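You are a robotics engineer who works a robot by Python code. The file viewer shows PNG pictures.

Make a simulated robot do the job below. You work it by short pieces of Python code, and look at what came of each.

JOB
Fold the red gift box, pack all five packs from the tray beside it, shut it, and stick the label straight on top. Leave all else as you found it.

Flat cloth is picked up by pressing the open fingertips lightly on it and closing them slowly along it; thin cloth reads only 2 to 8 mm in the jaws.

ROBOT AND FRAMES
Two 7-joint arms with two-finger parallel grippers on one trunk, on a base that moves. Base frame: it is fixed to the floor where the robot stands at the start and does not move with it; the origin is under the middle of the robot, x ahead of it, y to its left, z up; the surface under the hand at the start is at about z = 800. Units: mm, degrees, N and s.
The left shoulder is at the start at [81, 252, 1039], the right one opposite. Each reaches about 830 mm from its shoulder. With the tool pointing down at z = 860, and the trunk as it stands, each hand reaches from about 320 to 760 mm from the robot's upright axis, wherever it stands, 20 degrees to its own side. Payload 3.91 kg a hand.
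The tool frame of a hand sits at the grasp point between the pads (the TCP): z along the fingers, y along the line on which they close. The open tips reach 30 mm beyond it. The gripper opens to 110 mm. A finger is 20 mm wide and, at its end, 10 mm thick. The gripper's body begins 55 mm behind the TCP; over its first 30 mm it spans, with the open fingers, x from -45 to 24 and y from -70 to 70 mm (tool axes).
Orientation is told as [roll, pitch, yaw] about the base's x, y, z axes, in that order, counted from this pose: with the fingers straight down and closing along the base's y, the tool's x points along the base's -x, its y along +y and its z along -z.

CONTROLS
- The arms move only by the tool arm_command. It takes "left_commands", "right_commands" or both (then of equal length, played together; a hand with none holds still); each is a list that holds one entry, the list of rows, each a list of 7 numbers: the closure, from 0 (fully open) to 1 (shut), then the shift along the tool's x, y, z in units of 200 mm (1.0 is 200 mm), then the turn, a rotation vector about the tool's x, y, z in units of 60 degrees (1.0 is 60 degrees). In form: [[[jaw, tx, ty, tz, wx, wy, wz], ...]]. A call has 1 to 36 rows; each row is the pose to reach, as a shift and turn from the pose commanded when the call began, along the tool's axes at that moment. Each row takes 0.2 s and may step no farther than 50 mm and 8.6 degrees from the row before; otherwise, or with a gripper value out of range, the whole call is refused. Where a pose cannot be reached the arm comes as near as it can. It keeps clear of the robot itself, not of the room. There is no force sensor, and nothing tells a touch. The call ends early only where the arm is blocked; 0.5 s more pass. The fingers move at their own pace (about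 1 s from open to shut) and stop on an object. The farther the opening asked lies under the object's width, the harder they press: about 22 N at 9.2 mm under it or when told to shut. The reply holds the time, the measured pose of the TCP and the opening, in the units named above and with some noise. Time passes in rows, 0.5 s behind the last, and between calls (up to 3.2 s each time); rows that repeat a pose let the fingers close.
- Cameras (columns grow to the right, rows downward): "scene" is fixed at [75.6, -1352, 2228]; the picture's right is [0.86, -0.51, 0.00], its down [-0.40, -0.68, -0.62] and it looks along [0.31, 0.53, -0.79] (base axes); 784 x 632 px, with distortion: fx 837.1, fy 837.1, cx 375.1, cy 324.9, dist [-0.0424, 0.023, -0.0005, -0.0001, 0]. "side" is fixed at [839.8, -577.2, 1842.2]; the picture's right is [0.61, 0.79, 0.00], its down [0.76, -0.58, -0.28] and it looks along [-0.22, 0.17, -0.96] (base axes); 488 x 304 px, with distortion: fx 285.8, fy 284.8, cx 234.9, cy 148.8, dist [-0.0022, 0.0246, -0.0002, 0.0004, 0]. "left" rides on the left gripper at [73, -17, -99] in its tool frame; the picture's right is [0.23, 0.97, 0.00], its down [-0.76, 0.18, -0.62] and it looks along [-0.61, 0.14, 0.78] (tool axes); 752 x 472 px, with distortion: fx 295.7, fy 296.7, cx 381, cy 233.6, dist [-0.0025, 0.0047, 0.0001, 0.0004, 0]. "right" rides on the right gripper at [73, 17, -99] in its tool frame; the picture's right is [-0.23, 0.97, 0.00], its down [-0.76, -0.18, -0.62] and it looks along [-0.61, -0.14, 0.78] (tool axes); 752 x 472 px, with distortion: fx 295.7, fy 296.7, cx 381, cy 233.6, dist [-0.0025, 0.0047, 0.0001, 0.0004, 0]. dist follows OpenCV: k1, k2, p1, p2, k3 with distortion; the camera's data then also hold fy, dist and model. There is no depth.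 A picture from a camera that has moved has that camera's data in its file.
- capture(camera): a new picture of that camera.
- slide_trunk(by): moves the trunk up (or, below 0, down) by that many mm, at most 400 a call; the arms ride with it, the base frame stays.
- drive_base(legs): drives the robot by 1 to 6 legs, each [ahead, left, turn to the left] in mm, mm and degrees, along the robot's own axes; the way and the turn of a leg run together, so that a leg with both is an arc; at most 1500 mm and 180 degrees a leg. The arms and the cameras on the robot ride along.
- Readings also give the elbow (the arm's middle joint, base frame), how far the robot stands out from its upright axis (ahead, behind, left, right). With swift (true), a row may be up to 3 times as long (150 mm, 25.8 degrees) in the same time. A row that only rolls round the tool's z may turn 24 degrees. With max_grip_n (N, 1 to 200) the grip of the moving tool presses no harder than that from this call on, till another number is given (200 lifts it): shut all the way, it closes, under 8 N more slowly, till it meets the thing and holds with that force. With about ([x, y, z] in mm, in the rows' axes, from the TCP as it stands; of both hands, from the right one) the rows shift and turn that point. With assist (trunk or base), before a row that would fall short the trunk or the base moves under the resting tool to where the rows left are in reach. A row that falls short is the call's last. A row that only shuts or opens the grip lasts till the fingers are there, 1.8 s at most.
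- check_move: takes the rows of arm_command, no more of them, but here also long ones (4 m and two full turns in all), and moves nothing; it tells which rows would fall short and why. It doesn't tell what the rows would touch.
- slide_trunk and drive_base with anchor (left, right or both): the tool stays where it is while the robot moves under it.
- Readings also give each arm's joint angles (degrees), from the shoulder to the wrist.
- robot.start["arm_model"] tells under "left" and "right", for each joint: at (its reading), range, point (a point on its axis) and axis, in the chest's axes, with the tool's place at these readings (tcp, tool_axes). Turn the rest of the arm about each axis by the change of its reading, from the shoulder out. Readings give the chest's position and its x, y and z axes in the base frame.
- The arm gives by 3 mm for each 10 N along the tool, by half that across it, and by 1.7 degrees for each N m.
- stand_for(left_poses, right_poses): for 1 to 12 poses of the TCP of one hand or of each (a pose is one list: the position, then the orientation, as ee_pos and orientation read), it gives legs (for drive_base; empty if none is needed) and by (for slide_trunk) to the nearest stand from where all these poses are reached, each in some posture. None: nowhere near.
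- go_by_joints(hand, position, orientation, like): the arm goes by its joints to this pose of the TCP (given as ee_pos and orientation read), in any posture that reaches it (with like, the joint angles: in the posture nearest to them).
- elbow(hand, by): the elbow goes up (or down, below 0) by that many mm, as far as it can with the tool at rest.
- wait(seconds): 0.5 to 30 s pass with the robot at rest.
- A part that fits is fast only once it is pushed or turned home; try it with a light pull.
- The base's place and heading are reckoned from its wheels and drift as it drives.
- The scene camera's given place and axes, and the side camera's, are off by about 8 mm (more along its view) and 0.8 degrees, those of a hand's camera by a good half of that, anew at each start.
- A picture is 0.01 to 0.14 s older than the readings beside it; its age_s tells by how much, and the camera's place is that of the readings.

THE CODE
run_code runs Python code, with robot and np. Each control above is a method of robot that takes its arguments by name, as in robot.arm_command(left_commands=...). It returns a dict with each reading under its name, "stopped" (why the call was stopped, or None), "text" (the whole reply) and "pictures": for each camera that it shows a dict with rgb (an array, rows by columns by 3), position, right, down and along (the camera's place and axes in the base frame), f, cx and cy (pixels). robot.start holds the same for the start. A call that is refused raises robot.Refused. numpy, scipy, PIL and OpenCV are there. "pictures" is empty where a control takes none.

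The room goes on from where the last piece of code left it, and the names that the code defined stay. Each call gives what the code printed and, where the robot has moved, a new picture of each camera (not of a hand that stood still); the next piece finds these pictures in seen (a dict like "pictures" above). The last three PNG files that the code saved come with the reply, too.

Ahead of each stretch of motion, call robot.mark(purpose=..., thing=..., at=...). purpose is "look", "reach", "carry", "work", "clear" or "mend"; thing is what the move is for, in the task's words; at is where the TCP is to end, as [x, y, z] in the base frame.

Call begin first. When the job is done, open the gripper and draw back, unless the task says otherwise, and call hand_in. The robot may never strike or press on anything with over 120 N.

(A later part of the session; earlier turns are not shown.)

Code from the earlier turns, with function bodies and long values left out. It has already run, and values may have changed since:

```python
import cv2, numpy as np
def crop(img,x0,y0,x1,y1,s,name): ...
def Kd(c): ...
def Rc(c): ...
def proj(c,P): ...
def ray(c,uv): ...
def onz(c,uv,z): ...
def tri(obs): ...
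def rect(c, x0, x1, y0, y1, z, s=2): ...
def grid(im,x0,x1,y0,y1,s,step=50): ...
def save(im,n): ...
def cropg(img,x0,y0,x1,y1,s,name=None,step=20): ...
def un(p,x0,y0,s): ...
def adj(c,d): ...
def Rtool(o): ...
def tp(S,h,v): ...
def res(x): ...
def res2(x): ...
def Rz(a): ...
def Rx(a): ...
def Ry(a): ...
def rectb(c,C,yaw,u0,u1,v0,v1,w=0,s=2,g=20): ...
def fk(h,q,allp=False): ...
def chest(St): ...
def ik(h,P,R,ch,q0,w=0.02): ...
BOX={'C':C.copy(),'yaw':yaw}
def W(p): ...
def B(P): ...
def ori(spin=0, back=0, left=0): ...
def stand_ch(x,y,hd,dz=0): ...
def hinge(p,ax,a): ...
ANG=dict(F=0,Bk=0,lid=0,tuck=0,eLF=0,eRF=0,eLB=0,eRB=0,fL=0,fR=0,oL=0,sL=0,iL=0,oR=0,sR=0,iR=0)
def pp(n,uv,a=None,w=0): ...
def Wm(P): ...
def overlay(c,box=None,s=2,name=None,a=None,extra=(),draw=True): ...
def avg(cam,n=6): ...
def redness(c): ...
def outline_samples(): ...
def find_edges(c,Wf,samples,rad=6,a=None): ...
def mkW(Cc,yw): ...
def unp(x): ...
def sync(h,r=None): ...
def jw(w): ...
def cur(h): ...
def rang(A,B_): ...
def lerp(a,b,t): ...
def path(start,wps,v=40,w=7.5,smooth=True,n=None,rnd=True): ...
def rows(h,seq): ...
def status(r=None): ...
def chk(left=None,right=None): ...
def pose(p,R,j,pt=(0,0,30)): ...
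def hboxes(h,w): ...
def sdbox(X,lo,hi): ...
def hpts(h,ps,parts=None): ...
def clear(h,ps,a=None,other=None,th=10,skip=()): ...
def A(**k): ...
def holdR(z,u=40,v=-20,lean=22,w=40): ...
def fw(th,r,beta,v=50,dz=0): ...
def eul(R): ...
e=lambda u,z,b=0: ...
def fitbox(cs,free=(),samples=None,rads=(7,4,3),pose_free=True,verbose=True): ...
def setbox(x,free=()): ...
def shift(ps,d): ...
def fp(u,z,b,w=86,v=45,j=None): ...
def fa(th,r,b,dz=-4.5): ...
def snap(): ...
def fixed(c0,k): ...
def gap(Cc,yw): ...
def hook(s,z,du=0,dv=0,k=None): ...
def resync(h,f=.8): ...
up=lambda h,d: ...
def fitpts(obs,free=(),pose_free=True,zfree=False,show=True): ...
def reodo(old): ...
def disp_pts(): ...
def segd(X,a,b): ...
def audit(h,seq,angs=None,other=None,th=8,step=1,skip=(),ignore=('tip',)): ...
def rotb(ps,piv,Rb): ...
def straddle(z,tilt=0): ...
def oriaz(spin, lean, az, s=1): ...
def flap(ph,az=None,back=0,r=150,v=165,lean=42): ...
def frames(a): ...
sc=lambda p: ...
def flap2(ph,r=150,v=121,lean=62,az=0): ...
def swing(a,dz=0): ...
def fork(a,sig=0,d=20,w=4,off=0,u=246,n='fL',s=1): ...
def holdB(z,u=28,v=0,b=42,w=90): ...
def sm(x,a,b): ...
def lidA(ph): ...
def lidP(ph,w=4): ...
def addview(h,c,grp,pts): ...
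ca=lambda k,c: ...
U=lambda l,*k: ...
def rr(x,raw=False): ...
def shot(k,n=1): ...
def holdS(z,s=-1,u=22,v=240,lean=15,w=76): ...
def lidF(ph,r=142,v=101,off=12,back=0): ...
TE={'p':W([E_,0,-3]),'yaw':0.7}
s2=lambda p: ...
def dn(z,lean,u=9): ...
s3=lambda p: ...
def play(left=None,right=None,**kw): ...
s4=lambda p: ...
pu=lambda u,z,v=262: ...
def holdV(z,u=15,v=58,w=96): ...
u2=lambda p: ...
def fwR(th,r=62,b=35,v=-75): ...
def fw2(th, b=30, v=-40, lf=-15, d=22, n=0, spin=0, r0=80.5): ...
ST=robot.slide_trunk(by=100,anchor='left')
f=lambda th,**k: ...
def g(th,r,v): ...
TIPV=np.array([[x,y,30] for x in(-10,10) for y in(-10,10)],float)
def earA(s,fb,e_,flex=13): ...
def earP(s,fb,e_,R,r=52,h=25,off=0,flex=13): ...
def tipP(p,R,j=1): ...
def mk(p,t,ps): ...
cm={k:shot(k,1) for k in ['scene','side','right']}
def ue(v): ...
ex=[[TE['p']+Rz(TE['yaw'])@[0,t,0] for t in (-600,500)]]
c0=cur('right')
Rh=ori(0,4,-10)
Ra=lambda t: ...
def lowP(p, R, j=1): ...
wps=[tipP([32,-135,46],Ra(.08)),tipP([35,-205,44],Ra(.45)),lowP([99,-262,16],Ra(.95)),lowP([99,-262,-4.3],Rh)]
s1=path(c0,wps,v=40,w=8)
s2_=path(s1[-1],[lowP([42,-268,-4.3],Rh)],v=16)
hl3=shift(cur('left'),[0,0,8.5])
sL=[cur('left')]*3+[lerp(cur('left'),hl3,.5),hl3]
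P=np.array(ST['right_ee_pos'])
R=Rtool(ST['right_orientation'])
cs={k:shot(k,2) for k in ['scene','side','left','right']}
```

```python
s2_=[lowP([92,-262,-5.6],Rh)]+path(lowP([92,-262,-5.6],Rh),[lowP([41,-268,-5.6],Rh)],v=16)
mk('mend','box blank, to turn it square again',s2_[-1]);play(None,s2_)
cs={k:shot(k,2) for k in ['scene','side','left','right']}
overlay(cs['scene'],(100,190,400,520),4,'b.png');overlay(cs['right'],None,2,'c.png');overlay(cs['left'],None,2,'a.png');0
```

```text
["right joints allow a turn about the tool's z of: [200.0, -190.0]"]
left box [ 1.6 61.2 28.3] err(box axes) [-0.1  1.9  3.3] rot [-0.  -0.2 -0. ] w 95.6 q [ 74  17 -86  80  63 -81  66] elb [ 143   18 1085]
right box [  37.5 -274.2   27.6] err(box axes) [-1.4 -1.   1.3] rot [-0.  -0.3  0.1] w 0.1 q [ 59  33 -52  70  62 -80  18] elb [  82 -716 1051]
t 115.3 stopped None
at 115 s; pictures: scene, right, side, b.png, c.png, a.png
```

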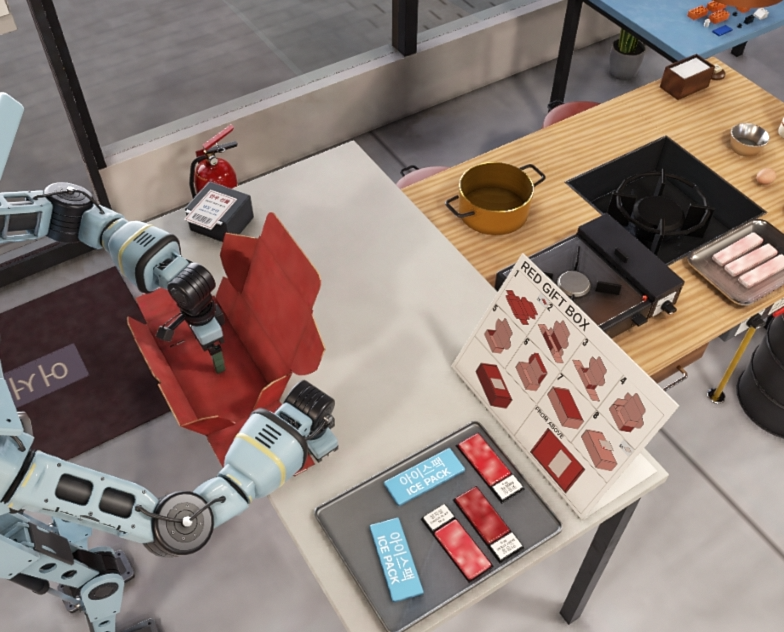

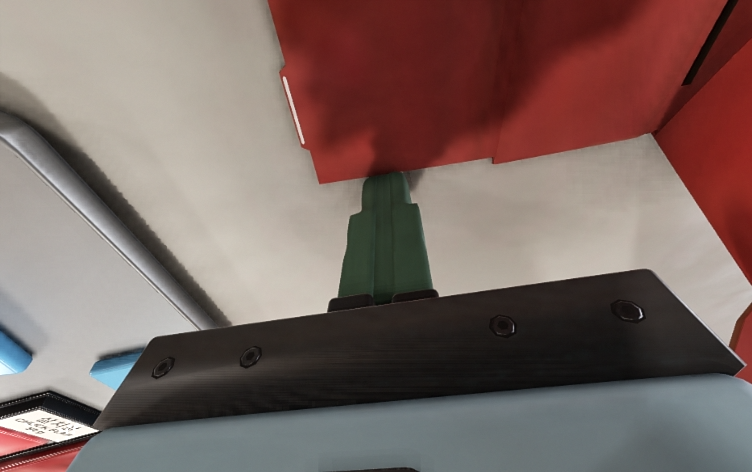

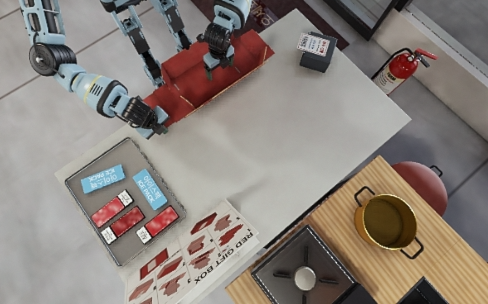

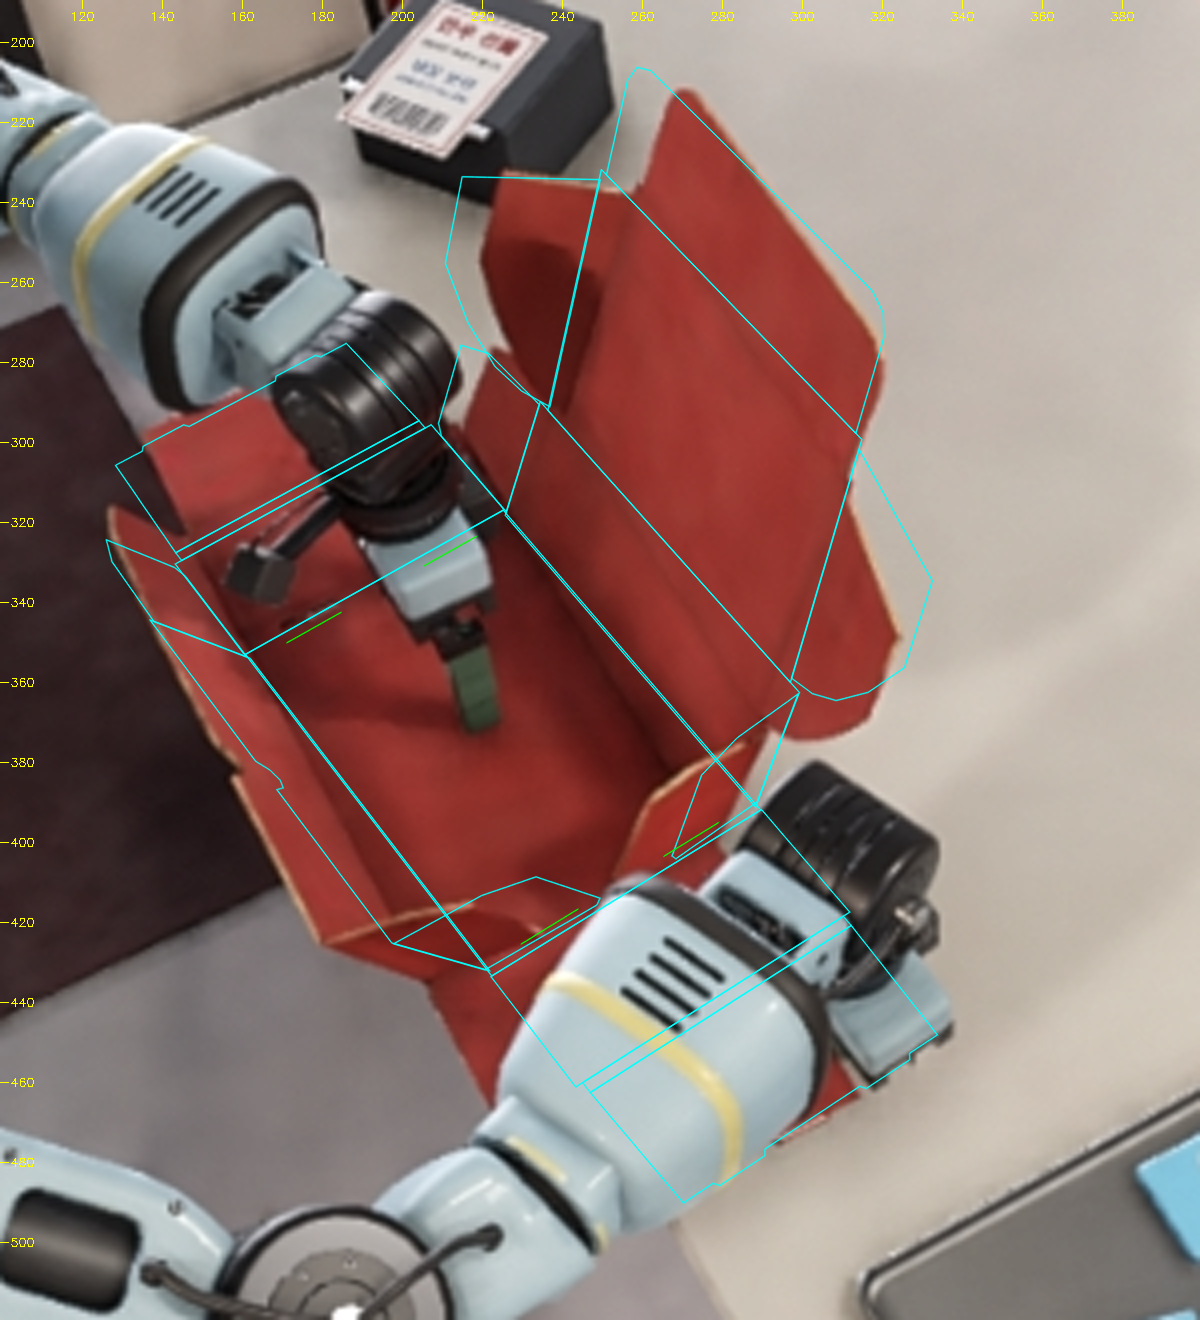

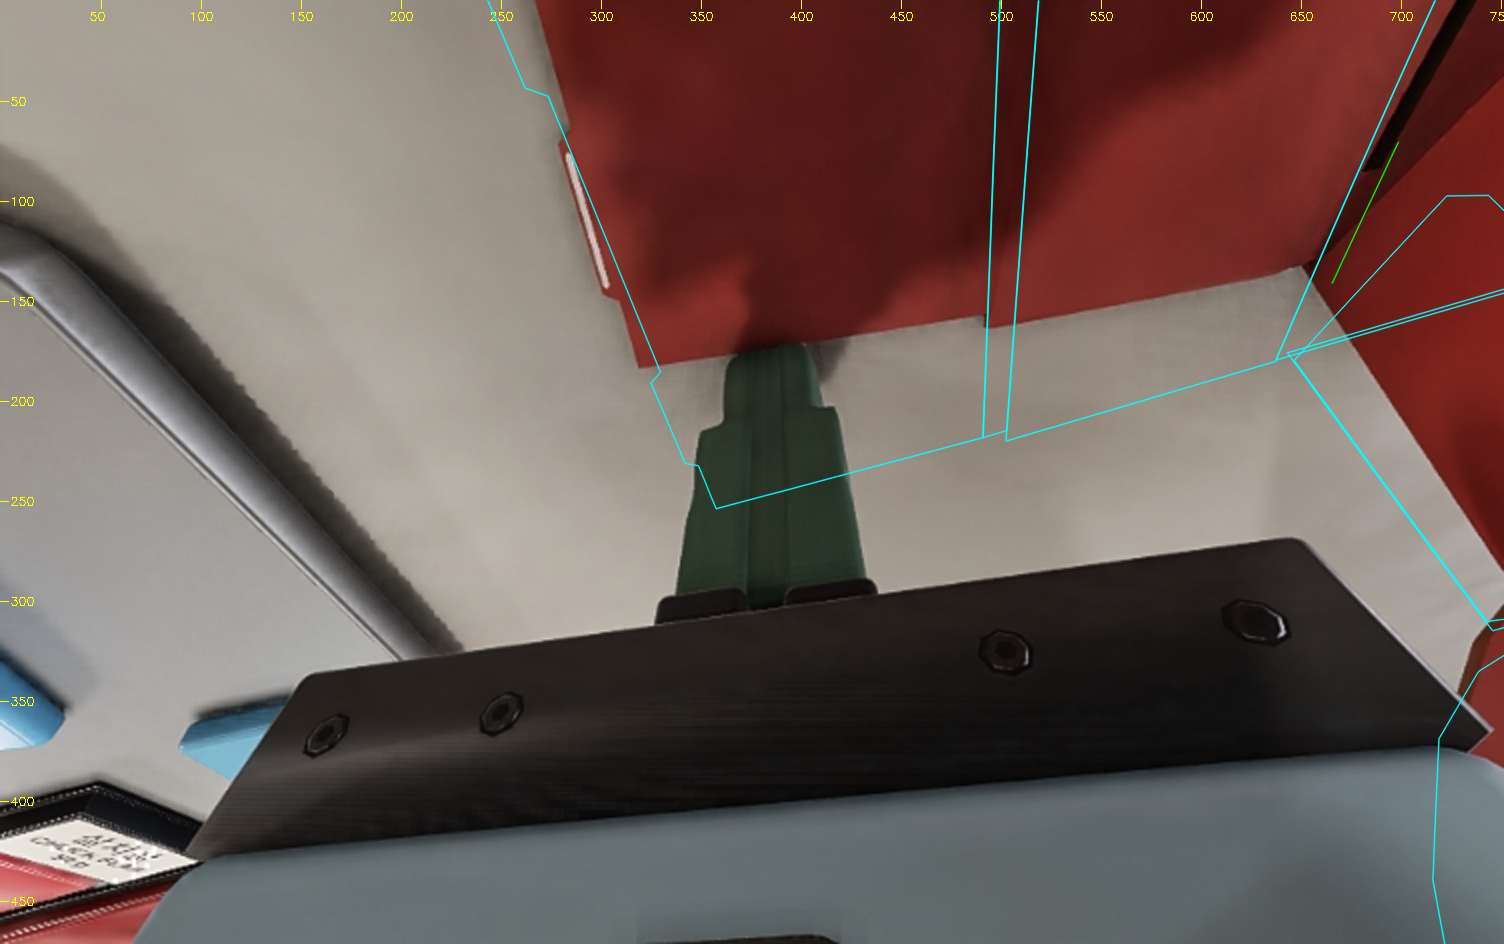

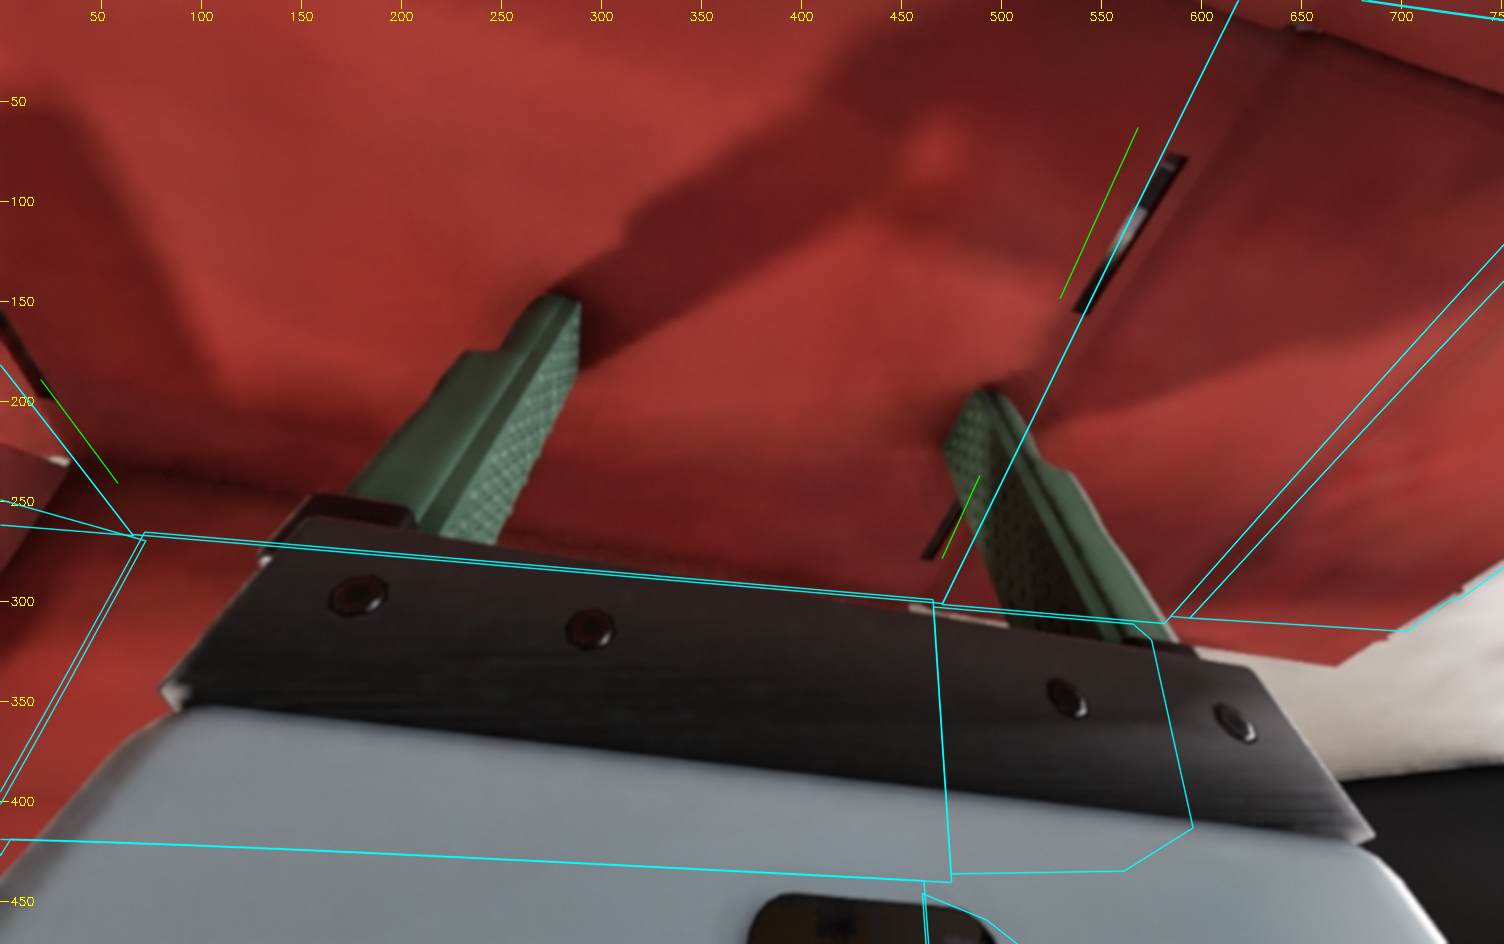

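```python
L,Rr_=cs['left'],cs['right']
obs=[(L,'base',(-60,121.5),un((1178,157),0,0,2)),(L,'base',(-26,121.5),un((1082,313),0,0,2)),(L,'base',(60,121.5),un((927,560),0,0,2)),(L,'iL',(75,294),un((1338,666),0,0,2)),(L,'base',(60,-121.5),un((47,399),0,0,2)),
(Rr_,'iR',(75,-294),un((639,368),0,0,2)),(Rr_,'oR',(82,-208.5),un((986,329),0,0,2)),(Rr_,'base',(60,-121.5),un((1372,170),0,0,2))]
x=fitpts(obs);setbox(x);print(BOX)
print([(v,round(ue(v),1)) for v in [-294,-208,-128,0,128,208,294]])
S=cs['scene']
x=fitpts([(S,'eRF',(-156,-177),un((430,912),100,190,4)),(S,'eRF',(-144,-201.5),un((470,906),100,190,4)),(S,'F',(-162,-125),un((324,942),100,190,4)),(S,'eLF',(-144,201.5),un((110,510),100,190,4)),
 (S,'eRB',(156,-177),un((690,770),100,190,4)),(S,'eRB',(144,-201.5),un((650,803),100,190,4)),(S,'tuck',(394,96),un((694,90),100,190,4)),(S,'fL',(288,188),un((503,174),100,190,4)),(S,'fR',(288,-188),un((902,637),100,190,4))],free=('F','eRF','eRB','Bk','fL'),pose_free=False)
setbox(x,('F','eRF','eRB','Bk','fL'))
overlay(S,(100,190,400,520),4,'b.png');status()
```

```text
shift [-12.3   3.7   0. ] yaw 0.39 dz -0.0 {} res [1.4 0.9 0.7 0.6 0.9 1.2 3.1 1.4]
{'C': array([ 291.51, -301.07,  803.96]), 'yaw': np.float64(0.38927084277486834)}
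[(-294, np.float64(-35.5)), (-208, np.float64(-35.9)), (-128, np.float64(-36.4)), (0, np.float64(-37.0)), (128, np.float64(-37.7)), (208, np.float64(-38.2)), (294, np.float64(-38.6))]
shift [-0. -0.  0.] yaw 0.39 dz 0.0 {'F': 58.7, 'eRF': 65.3, 'eRB': 73.5, 'Bk': 61.8, 'fL': 36.9} res [6.  1.1 0.4 2.4 2.  1.5 2.  1.  0.8]
left box [ 6.7 58.7 28.3] err(box axes) [-0.3  1.9  3.3] rot [ 0.  -0.2 -0. ] w 95.6 q [ 74  17 -86  80  63 -81  66] elb [ 143   18 1085]
right box [  84.  -269.6   27.6] err(box axes) [-1.2 -1.2  1.3] rot [ 0.  -0.3  0.1] w 0.1 q [ 59  33 -52  70  62 -80  18] elb [  82 -716 1051]
t 115.3 stopped None
at 115 s; pictures: b.png
```

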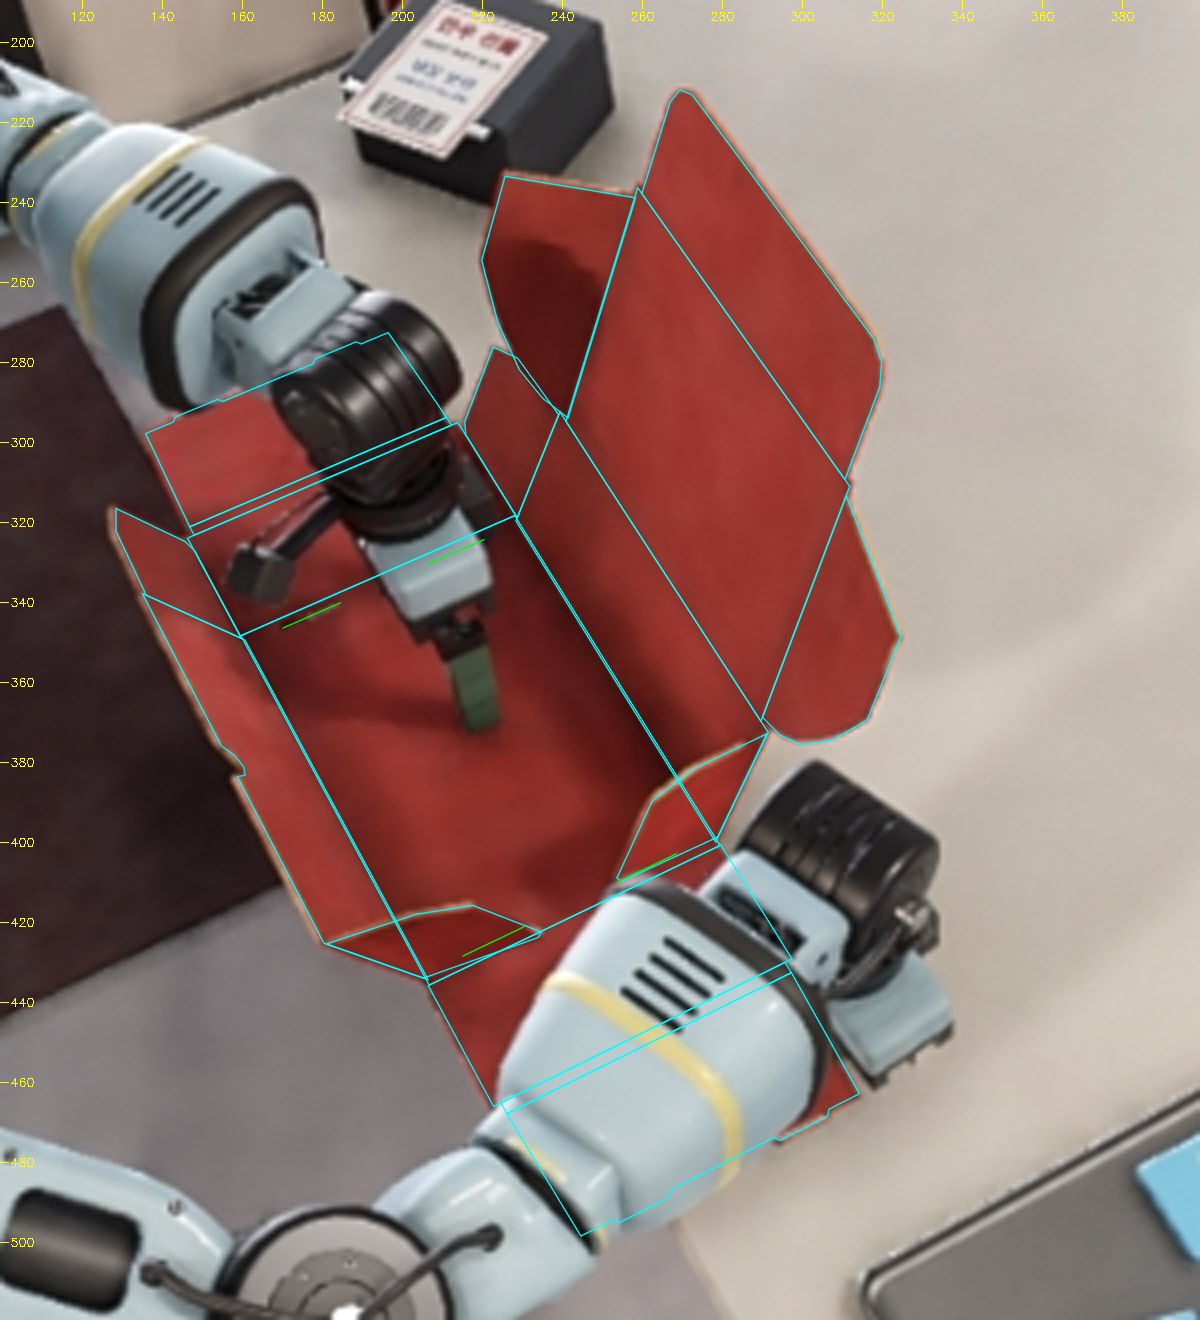

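```python
E_=-37
def sideA(s,al,ph,**k):
    n='L' if s>0 else 'R';return A(**{'o'+n:al,'s'+n:ph/2,'i'+n:ph/2},**k)
def sideP(s,al,ph,lam=36,az=10,u=-60,d=17,n=0,w=0):
    R=oriaz(0,lam,az,s);a=sideA(s,al,ph);nm='i'+('L' if s>0 else 'R');l=np.radians(lam)
    if al+ph<90-lam: p=pp(nm,[(u,s*297)],a,-3)[0]-d*np.array([0,s*np.sin(l),np.cos(l)])
    else: p=pp(nm,[(u,s*(297-d))],a,-3)[0]
    p=p+n*np.array([0,-s*np.cos(l),np.sin(l)])
    return pose(p,R,jw(w),(0,-s*(10+w/2),30))
c0=cur('right');pre=sideP(-1,0,0,d=27,n=-8)
Ra=lambda t: lerp(c0,pre,t)[1]
wps=[shift(c0,[4,0,14]),lowP([0,-310,22],Ra(.6)),lowP([-62,-330,8],Ra(1)),pre]
s1=path(c0,wps,v=42,w=8)
AP=[(0,0),(3,4),(10,8),(20,8),(31,8),(43,8),(55,9),(67,10),(79,12),(89,15),(96,18),(100,20)]
s2_=[sideP(-1,*ap) for ap in AP]
hl4=shift(cur('left'),[0,0,-7])
angs=[ANG]*len(s1)+[sideA(-1,*ap) for ap in AP]
audit('right',s1+s2_,angs,hl4,th=8,ignore=('xx',))
for p in s1[-4:]+s2_[:2]:
    X=hpts('right',p);X=X[X[:,2]<803];print('gap to table edge', (TE['p'][0]+.012*(-300-X[:,1])-X[:,0]).min().round(1) if len(X) else None)
chk([lerp(cur('left'),hl4,.5),hl4],s1+s2_)
```

```text
0 ik 0.0 37 elz 1065 {'zmin': 8.6, 'fore': 178}
1 ik 0.0 40 elz 1072 {'zmin': 14.8, 'fore': 191}
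2 ik 0.0 45 elz 1077 {'zmin': 18.5, 'fore': 206}
3 ik 0.0 50 elz 1086 {'zmin': 16.7, 'fore': 222}
4 ik 0.0 49 elz 1092 {'zmin': 2.9, 'fore': 229}
5 ik 0.0 51 elz 1073 {'zmin': -28.6, 'fore': 201}
6 ik 0.0 52 elz 1063 {'fin+:iR': 4.4, 'zmin': -41.3, 'fore': 188}
7 ik 0.0 50 elz 1069 {'tip+:iR': 1.9, 'zmin': -28.5, 'fore': 196}
8 ik 0.0 47 elz 1076 {'tip+:iR': 2.0, 'zmin': -13.8, 'fore': 196}
9 ik 0.0 43 elz 1088 {'tip+:iR': 1.9, 'zmin': 12.4, 'fore': 195}
10 ik 0.0 39 elz 1097 {'tip+:iR': 1.7, 'zmin': 40.2, 'fore': 195}
11 ik 0.0 35 elz 1104 {'tip+:iR': 1.4, 'zmin': 68.4, 'fore': 194}
12 ik 0.0 31 elz 1105 {'tip+:iR': 0.9, 'zmin': 95.2, 'fore': 193}
13 ik 0.0 27 elz 1100 {'tip+:iR': 1.2, 'zmin': 115.9, 'fore': 193}
14 ik 0.0 25 elz 1092 {'tip+:iR': 1.5, 'zmin': 129.9, 'fore': 193}
15 ik 0.0 24 elz 1081 {'tip+:iR': 1.7, 'zmin': 137.3, 'fore': 195}
16 ik 0.0 23 elz 1071 {'tip+:iR': 1.7, 'tip-:iR': 6.9, 'zmin': 137.3, 'fore': 198}
17 ik 0.0 24 elz 1063 {'tip+:iR': 1.6, 'tip-:iR': 5.6, 'zmin': 133.3, 'fore': 201}
18 ik 0.0 24 elz 1059 {'tip+:iR': 1.5, 'tip-:iR': 4.8, 'zmin': 129.5, 'fore': 194}
gap to table edge None
gap to table edge None
gap to table edge 14.8
gap to table edge 14.6
gap to table edge 14.6
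gap to table edge 14.6
19 rows: every row is in reach
at 115 s; pictures: scene, side
```

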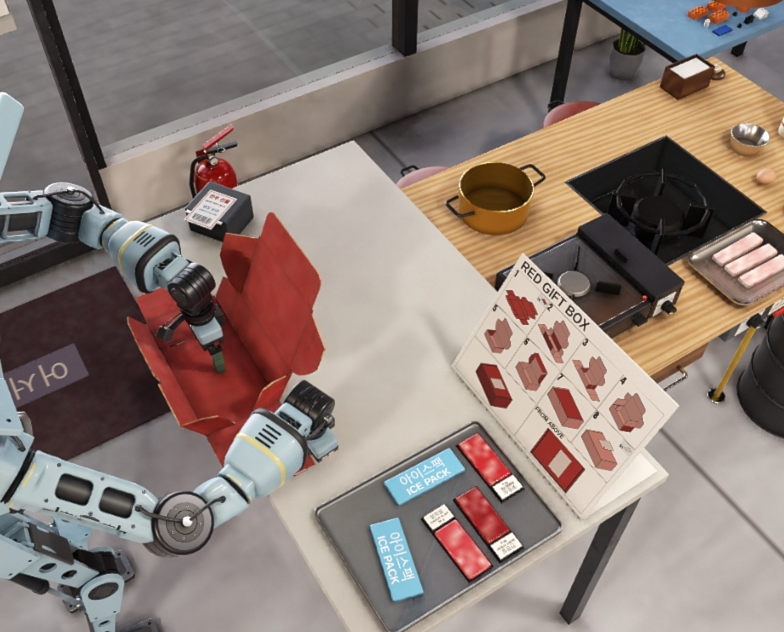

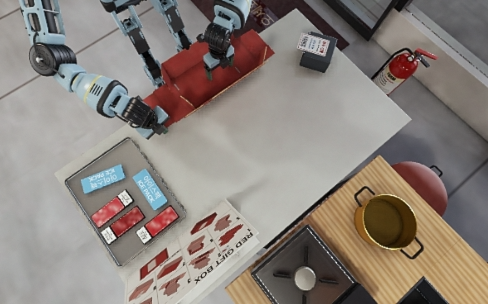

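```python
mk('reach','right side wall of the box',s1[-1]);play([cur('left'),lerp(cur('left'),hl4,.5),hl4],s1)
cm={k:shot(k,1) for k in ['right']};overlay(cm['right'],None,2,'a.png')
mk('work','right side wall of the box',s2_[-1]);play(None,s2_)
cs={k:shot(k,2) for k in ['scene','side','left','right']}
a=sideA(-1,100,20,eRF=105,eRB=105)
overlay(cs['scene'],(100,190,400,520),4,'b.png',a);overlay(cs['right'],None,2,'c.png',a);0
```

```text
["left joints allow a turn about the tool's z of: [240.0, -140.0]", "right joints allow a turn about the tool's z of: [150.0, -190.0]"]
left box [ 6.8 58.8 28.1] err(box axes) [-0.2  2.  10.1] rot [ 0.  -0.1 -0. ] w 95.6 q [ 74  16 -86  79  64 -81  65] elb [ 139   17 1083]
right box [ -64.9 -312.3   -9.2] err(box axes) [-0.5  0.6  2. ] rot [ 0.  -0.3 -0.2] w 0.1 q [ 26  54 -35  92  88 -60  18] elb [ -70 -817 1042]
t 117.8 stopped None
["right joints allow a turn about the tool's z of: [130.0, -240.0]"]
left box [ 7.  58.6 28.1] err(box axes) [ 0.   1.8 10.1] rot [ 0.  -0.1  0.1] w 95.6 q [ 74  16 -86  80  63 -81  65] elb [ 139   17 1083]
right box [ -63.7 -106.9  162. ] err(box axes) [0.7 0.1 2.4] rot [-0.2 -0.4 -0.3] w 0.1 q [ 47  39 -44 119  69 -77  67] elb [  28 -748 1029]
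t 120.6 stopped None
at 121 s; pictures: scene, right, side, a.png, b.png, c.png
```

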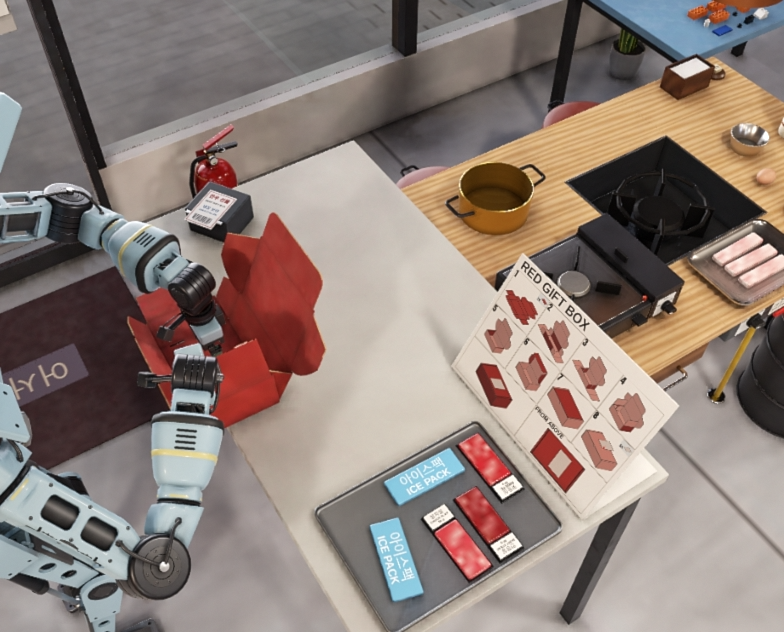

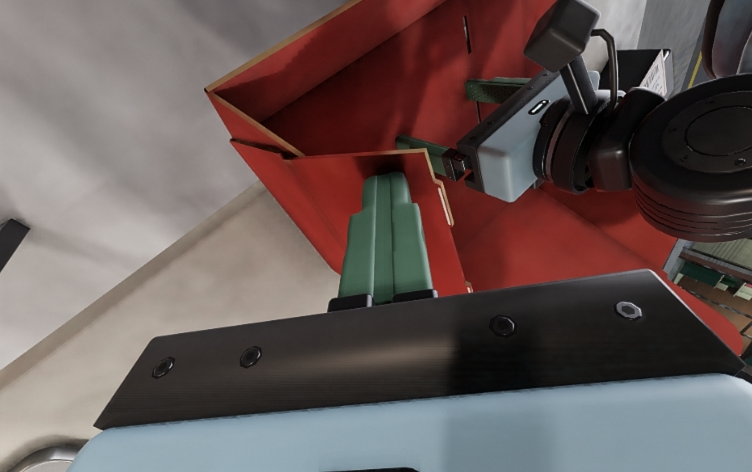

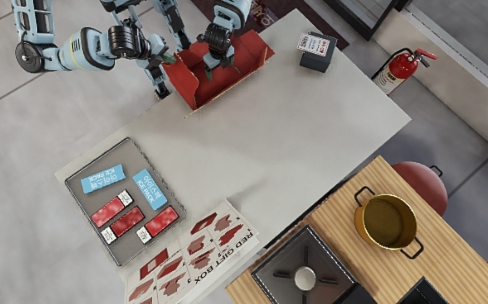

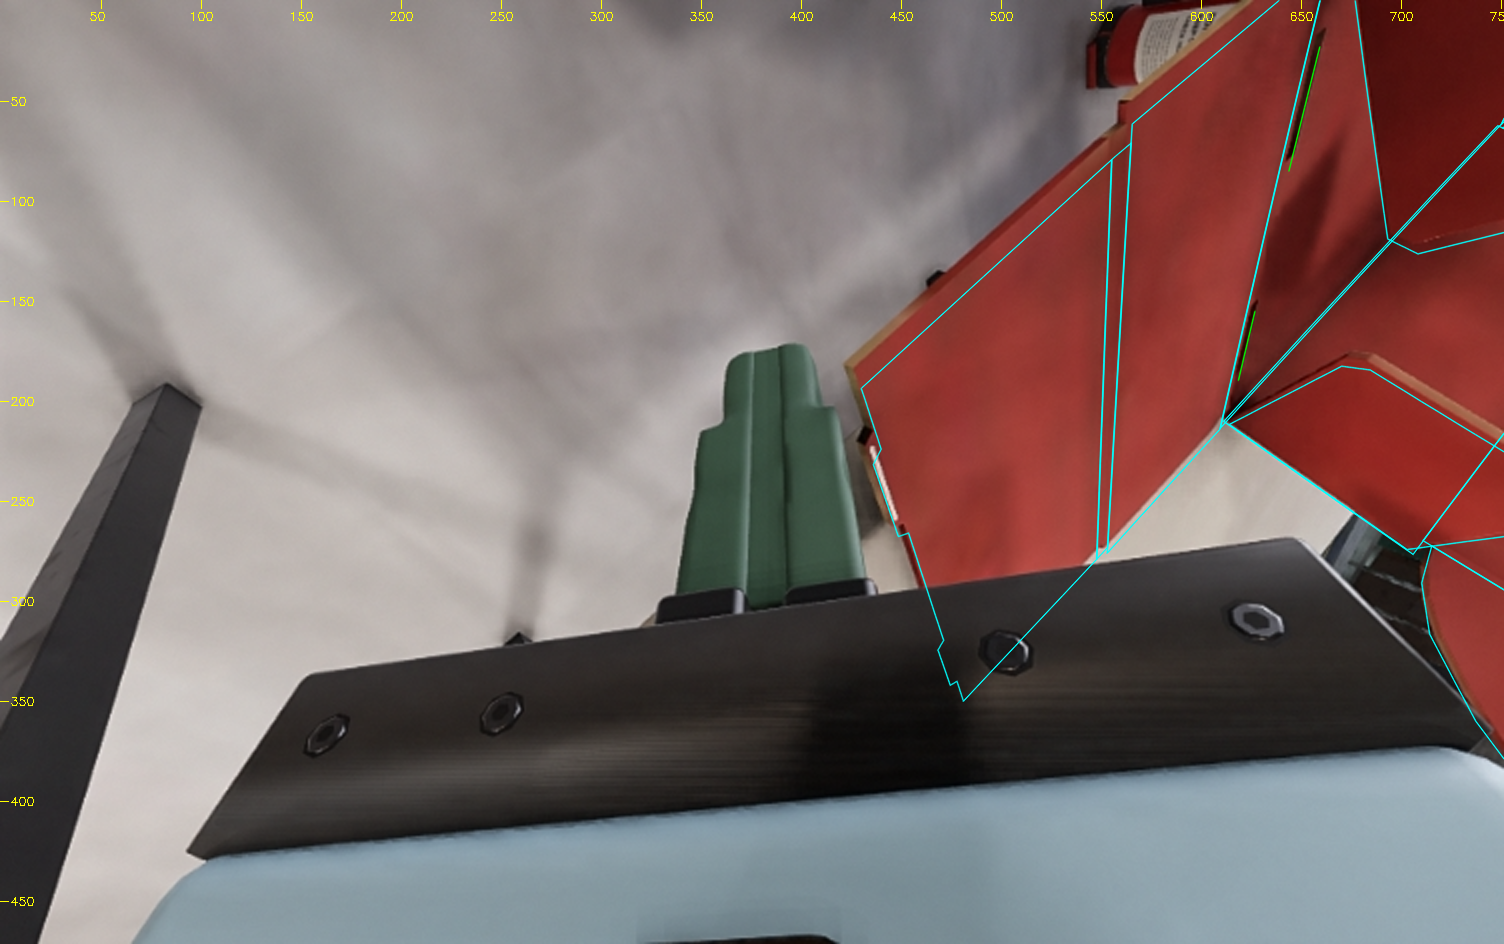

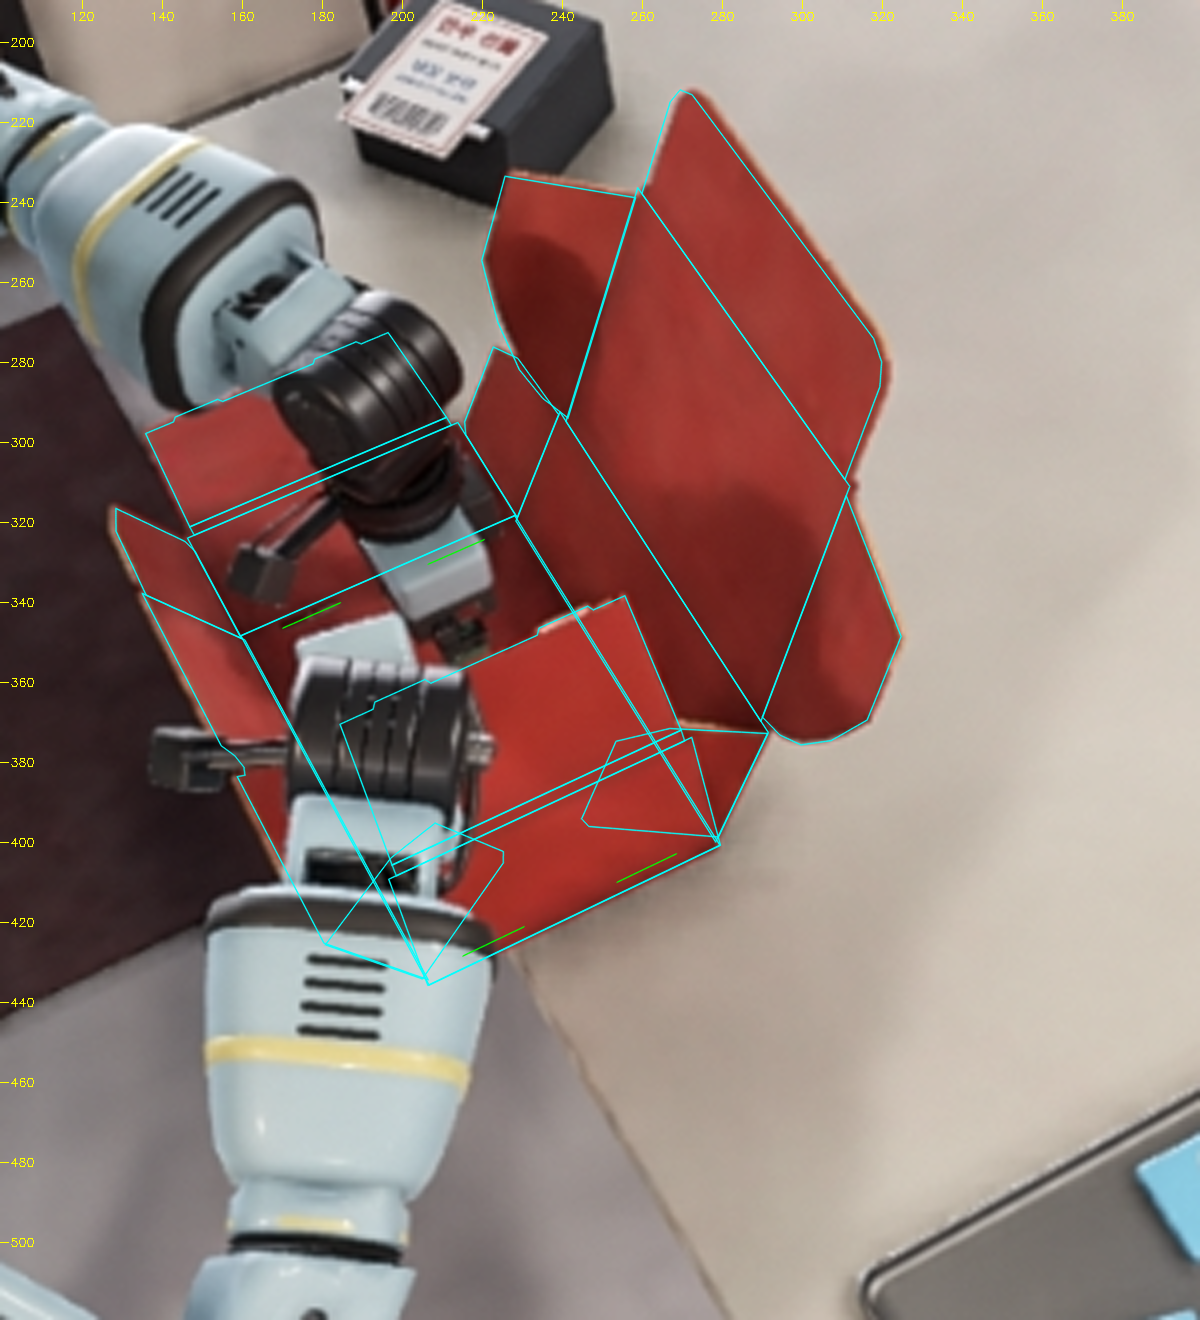

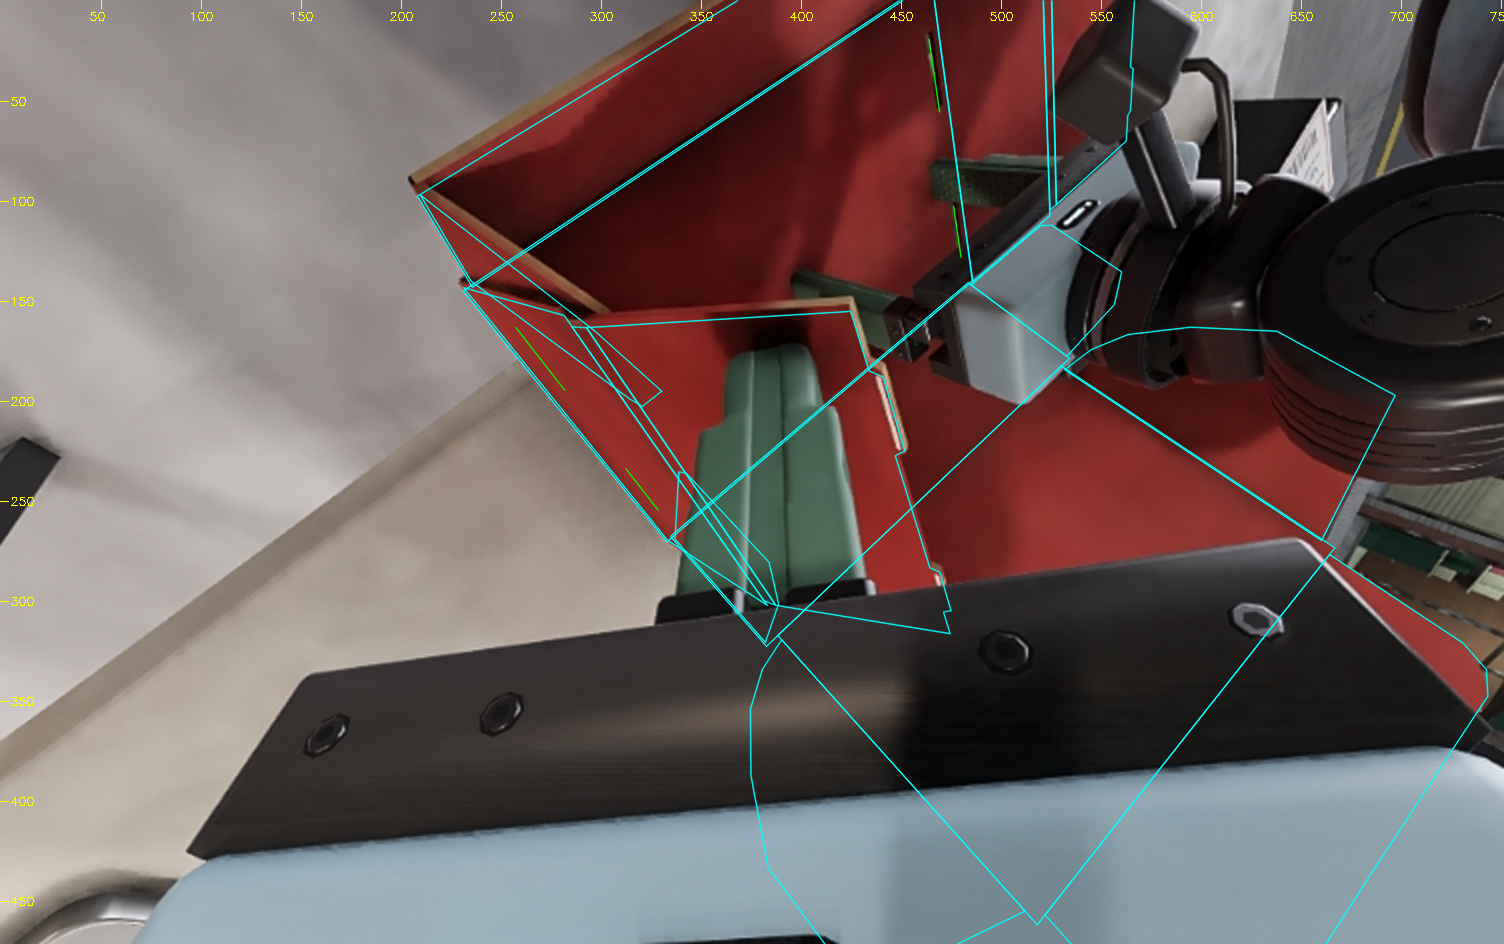

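```python
def earA(s,fb,e_,flex=13):
    wall='F' if fb<0 else 'Bk';n='e'+('L' if s>0 else 'R')+('F' if fb<0 else 'B');c=np.cos(np.radians(e_))
    return n,A(**{wall:ANG[wall]+(flex if c>0 else 4)*c*sm(e_,-12,15),n:max(e_,0)})
ANG.update(oR=46,sR=3,iR=3,eRF=68,eRB=74,Bk=61)
def holdU(z,u=10,v=-40,w=70,back=0): return pose([u,v,z],ori(90,back,0),jw(w))
c0=cur('right');hR=holdU(-11.5)
Ra=lambda t: lerp(c0,hR,t)[1]
wps=[tipP([-58,-135,150],Ra(.1)),tipP([-50,-172,172],Ra(.25)),tipP([-15,-120,160],Ra(.6),.8),tipP([8,-50,75],Ra(.95),jw(70)),holdU(6),hR]
sR=path(c0,wps,v=40,w=8);sR=sR[:-1]+[holdU(-2),hR]
Lf=oriaz(0,45,22,1);l0=cur('left');La=lambda t: lerp(l0,(l0[0],Lf,1),t)[1]
wl=[shift(l0,[0,3,25]),tipP([-15,140,48],La(.4),.7),tipP([-75,222,32],La(.85),1),tipP([-130,232,24],Lf),tipP([-121,178,21],Lf)]
sL=[l0]*3+path(l0,wl,v=40,w=8,n=len(sR)-3)
print(len(sL),len(sR))
audit('right',sR,None,sL,th=10,ignore=('xx',));audit('left',sL,None,sR,th=10,ignore=('xx',))
chk(sL,sR)
```

```text
17 17
0 ik 0.0 25 elz 1054 {'zmin': 135.8, 'fore': 132}
1 ik 0.0 27 elz 1085 {'zmin': 146.5, 'fore': 155}
2 ik 0.0 29 elz 1110 {'zmin': 157.2, 'fore': 175}
3 ik 0.0 31 elz 1128 {'zmin': 161.2, 'fore': 182}
4 ik 0.0 33 elz 1142 {'zmin': 161.3, 'fore': 183}
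5 ik 0.0 36 elz 1156 {'zmin': 159.6, 'fore': 182}
6 ik 0.0 37 elz 1168 {'zmin': 156.4, 'fore': 181}
7 ik 0.0 37 elz 1175 {'zmin': 150.6, 'fore': 178}
8 ik 0.0 36 elz 1177 {'zmin': 141.3, 'fore': 173}
9 ik 0.0 36 elz 1177 {'zmin': 128.3, 'fore': 165}
10 ik 0.0 36 elz 1174 {'zmin': 112.9, 'fore': 157}
11 ik 0.0 36 elz 1169 {'zmin': 95.5, 'fore': 149}
12 ik 0.0 37 elz 1160 {'zmin': 73.5, 'fore': 137}
13 ik 0.0 39 elz 1143 {'zmin': 40.8, 'fore': 118}
14 ik 0.0 37 elz 1119 {'tip+:base': 4.8, 'tip-:base': 4.7, 'zmin': 3.7, 'fore': 92}
15 ik 0.0 36 elz 1114 {'tip+:base': -1.0, 'tip-:base': -1.0, 'zmin': -2.0, 'fore': 88}
16 ik 0.0 36 elz 1107 {'tip+:base': -3.5, 'tip-:base': -3.5, 'zmin': -11.5, 'fore': 81}
0 ik 0.0 36 elz 1082 {'tip+:base': -3.4, 'tip-:base': -2.7, 'zmin': -12.0, 'fore': 106}
1 ik 0.0 36 elz 1084 {'tip+:base': -3.4, 'tip-:base': -2.7, 'zmin': -12.0, 'fore': 106}
2 ik 0.0 36 elz 1085 {'tip+:base': -3.4, 'tip-:base': -2.7, 'zmin': -12.0, 'fore': 106}
3 ik 0.0 35 elz 1094 {'tip+:base': 3.7, 'tip-:base': 3.9, 'zmin': 2.7, 'fore': 110}
4 ik 0.0 37 elz 1100 {'zmin': 15.1, 'fore': 117}
5 ik 0.0 40 elz 1102 {'zmin': 22.1, 'fore': 132}
6 ik 0.0 44 elz 1103 {'zmin': 28.2, 'fore': 152}
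7 ik 0.0 41 elz 1104 {'zmin': 32.0, 'fore': 161}
8 ik 0.0 37 elz 1106 {'zmin': 33.1, 'fore': 169}
9 ik 0.0 34 elz 1108 {'zmin': 31.8, 'fore': 180}
10 ik 0.0 32 elz 1113 {'zmin': 28.8, 'fore': 194}
11 ik 0.0 30 elz 1121 {'zmin': 26.2, 'fore': 210}
12 ik 0.0 29 elz 1130 {'zmin': 23.4, 'fore': 225}
13 ik 0.0 27 elz 1138 {'zmin': 19.9, 'fore': 237}
14 ik 0.0 24 elz 1134 {'zmin': 16.1, 'fore': 235}
15 ik 0.0 24 elz 1117 {'tip-:eLF': 5.9, 'fin-:eLF': 2.5, 'zmin': 14.5, 'fore': 215}
16 ik 0.0 24 elz 1109 {'fin+:eLF': 9.9, 'tip-:eLF': 5.1, 'fin-:eLF': 0.8, 'zmin': 13.9, 'fore': 207}
17 rows: every row is in reach
at 121 s; pictures: scene, side
```

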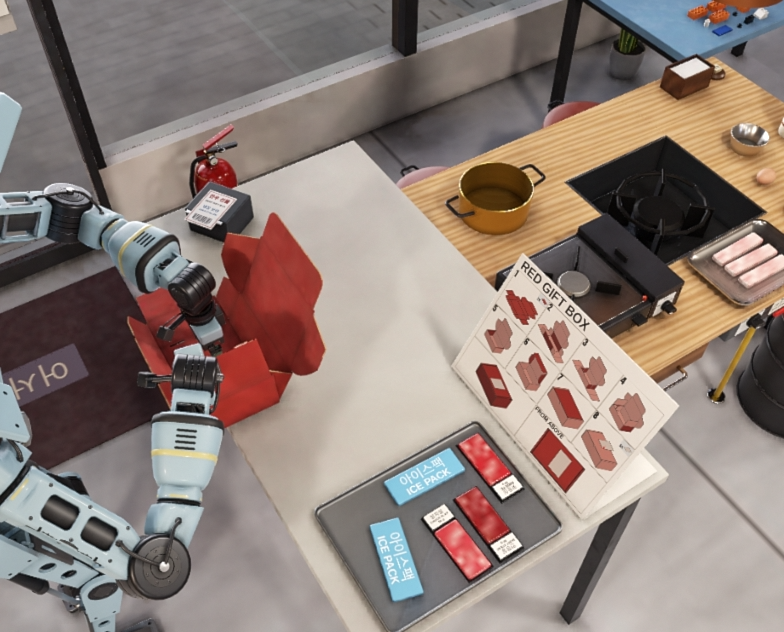

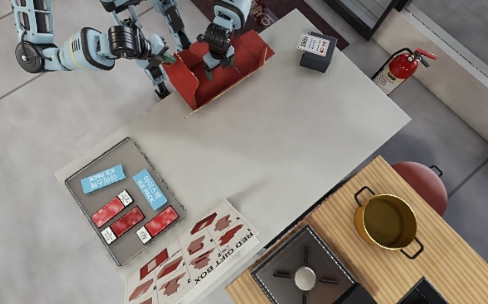

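```python
wps=[tipP([-58,-150,152],Ra(.1)),tipP([-50,-205,172],Ra(.25)),tipP([-35,-170,188],Ra(.42)),tipP([-10,-105,160],Ra(.68),.8),tipP([8,-50,75],Ra(.95),jw(70)),holdU(6),hR]
sR=path(c0,wps,v=45,w=8.3);sR=sR[:-1]+[holdU(-2),hR]
wl=[shift(l0,[0,3,25]),tipP([-15,140,48],La(.4),.7),tipP([-75,226,32],La(.85),1),tipP([-138,234,24],Lf),tipP([-126,178,21],Lf)]
sL=[l0]*4+path(l0,wl,v=40,w=8,n=len(sR)-4)
print([tuple(B(p[0]+30*p[1][:,2]).round()) for p in sR[:8]])
print([{k:v for k,v in clear('left',p,ANG,r,6).items() if k!='zmin'} for p,r in zip(sL[5:],sR[5:])])
mk('reach','left front ear of the box',sL[-1]);play(sL,sR)
cs={k:shot(k,2) for k in ['scene','side','left','right']}
overlay(cs['scene'],(60,190,360,520),4,'b.png');overlay(cs['right'],None,2,'c.png');overlay(cs['left'],None,2,'a.png');0
```

```text
[(np.float64(-60.0), np.float64(-115.0), np.float64(142.0)), (np.float64(-57.0), np.float64(-155.0), np.float64(154.0)), (np.float64(-53.0), np.float64(-185.0), np.float64(165.0)), (np.float64(-48.0), np.float64(-195.0), np.float64(174.0)), (np.float64(-41.0), np.float64(-184.0), np.float64(182.0)), (np.float64(-34.0), np.float64(-166.0), np.float64(182.0)), (np.float64(-27.0), np.float64(-148.0), np.float64(178.0)), (np.float64(-19.0), np.float64(-128.0), np.float64(170.0))]
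[{}, {}, {}, {}, {}, {}, {}, {}, {}, {}, {'fin-:eLF': 5.0}]
["left joints allow a turn about the tool's z of: [360.0, -110.0]", "right joints allow a turn about the tool's z of: [230.0, -150.0]"]
left box [-135.3  199.4   44.5] err(box axes) [-1.3  1.7  2.3] rot [-0.2 -0.2  0.1] w 0.0 q [ 42  67 -73 121  66 -25  68] elb [ -63  245 1108]
right box [ 10.7 -40.5  29.6] err(box axes) [ 0.7 -0.5 11.1] rot [0.1 0.  0. ] w 70.7 q [ 68  12 -77  76  57 -86 -29] elb [ 134 -595 1057]
t 124.8 stopped None
at 125 s; pictures: scene, right, left, side, b.png, c.png, a.png
```

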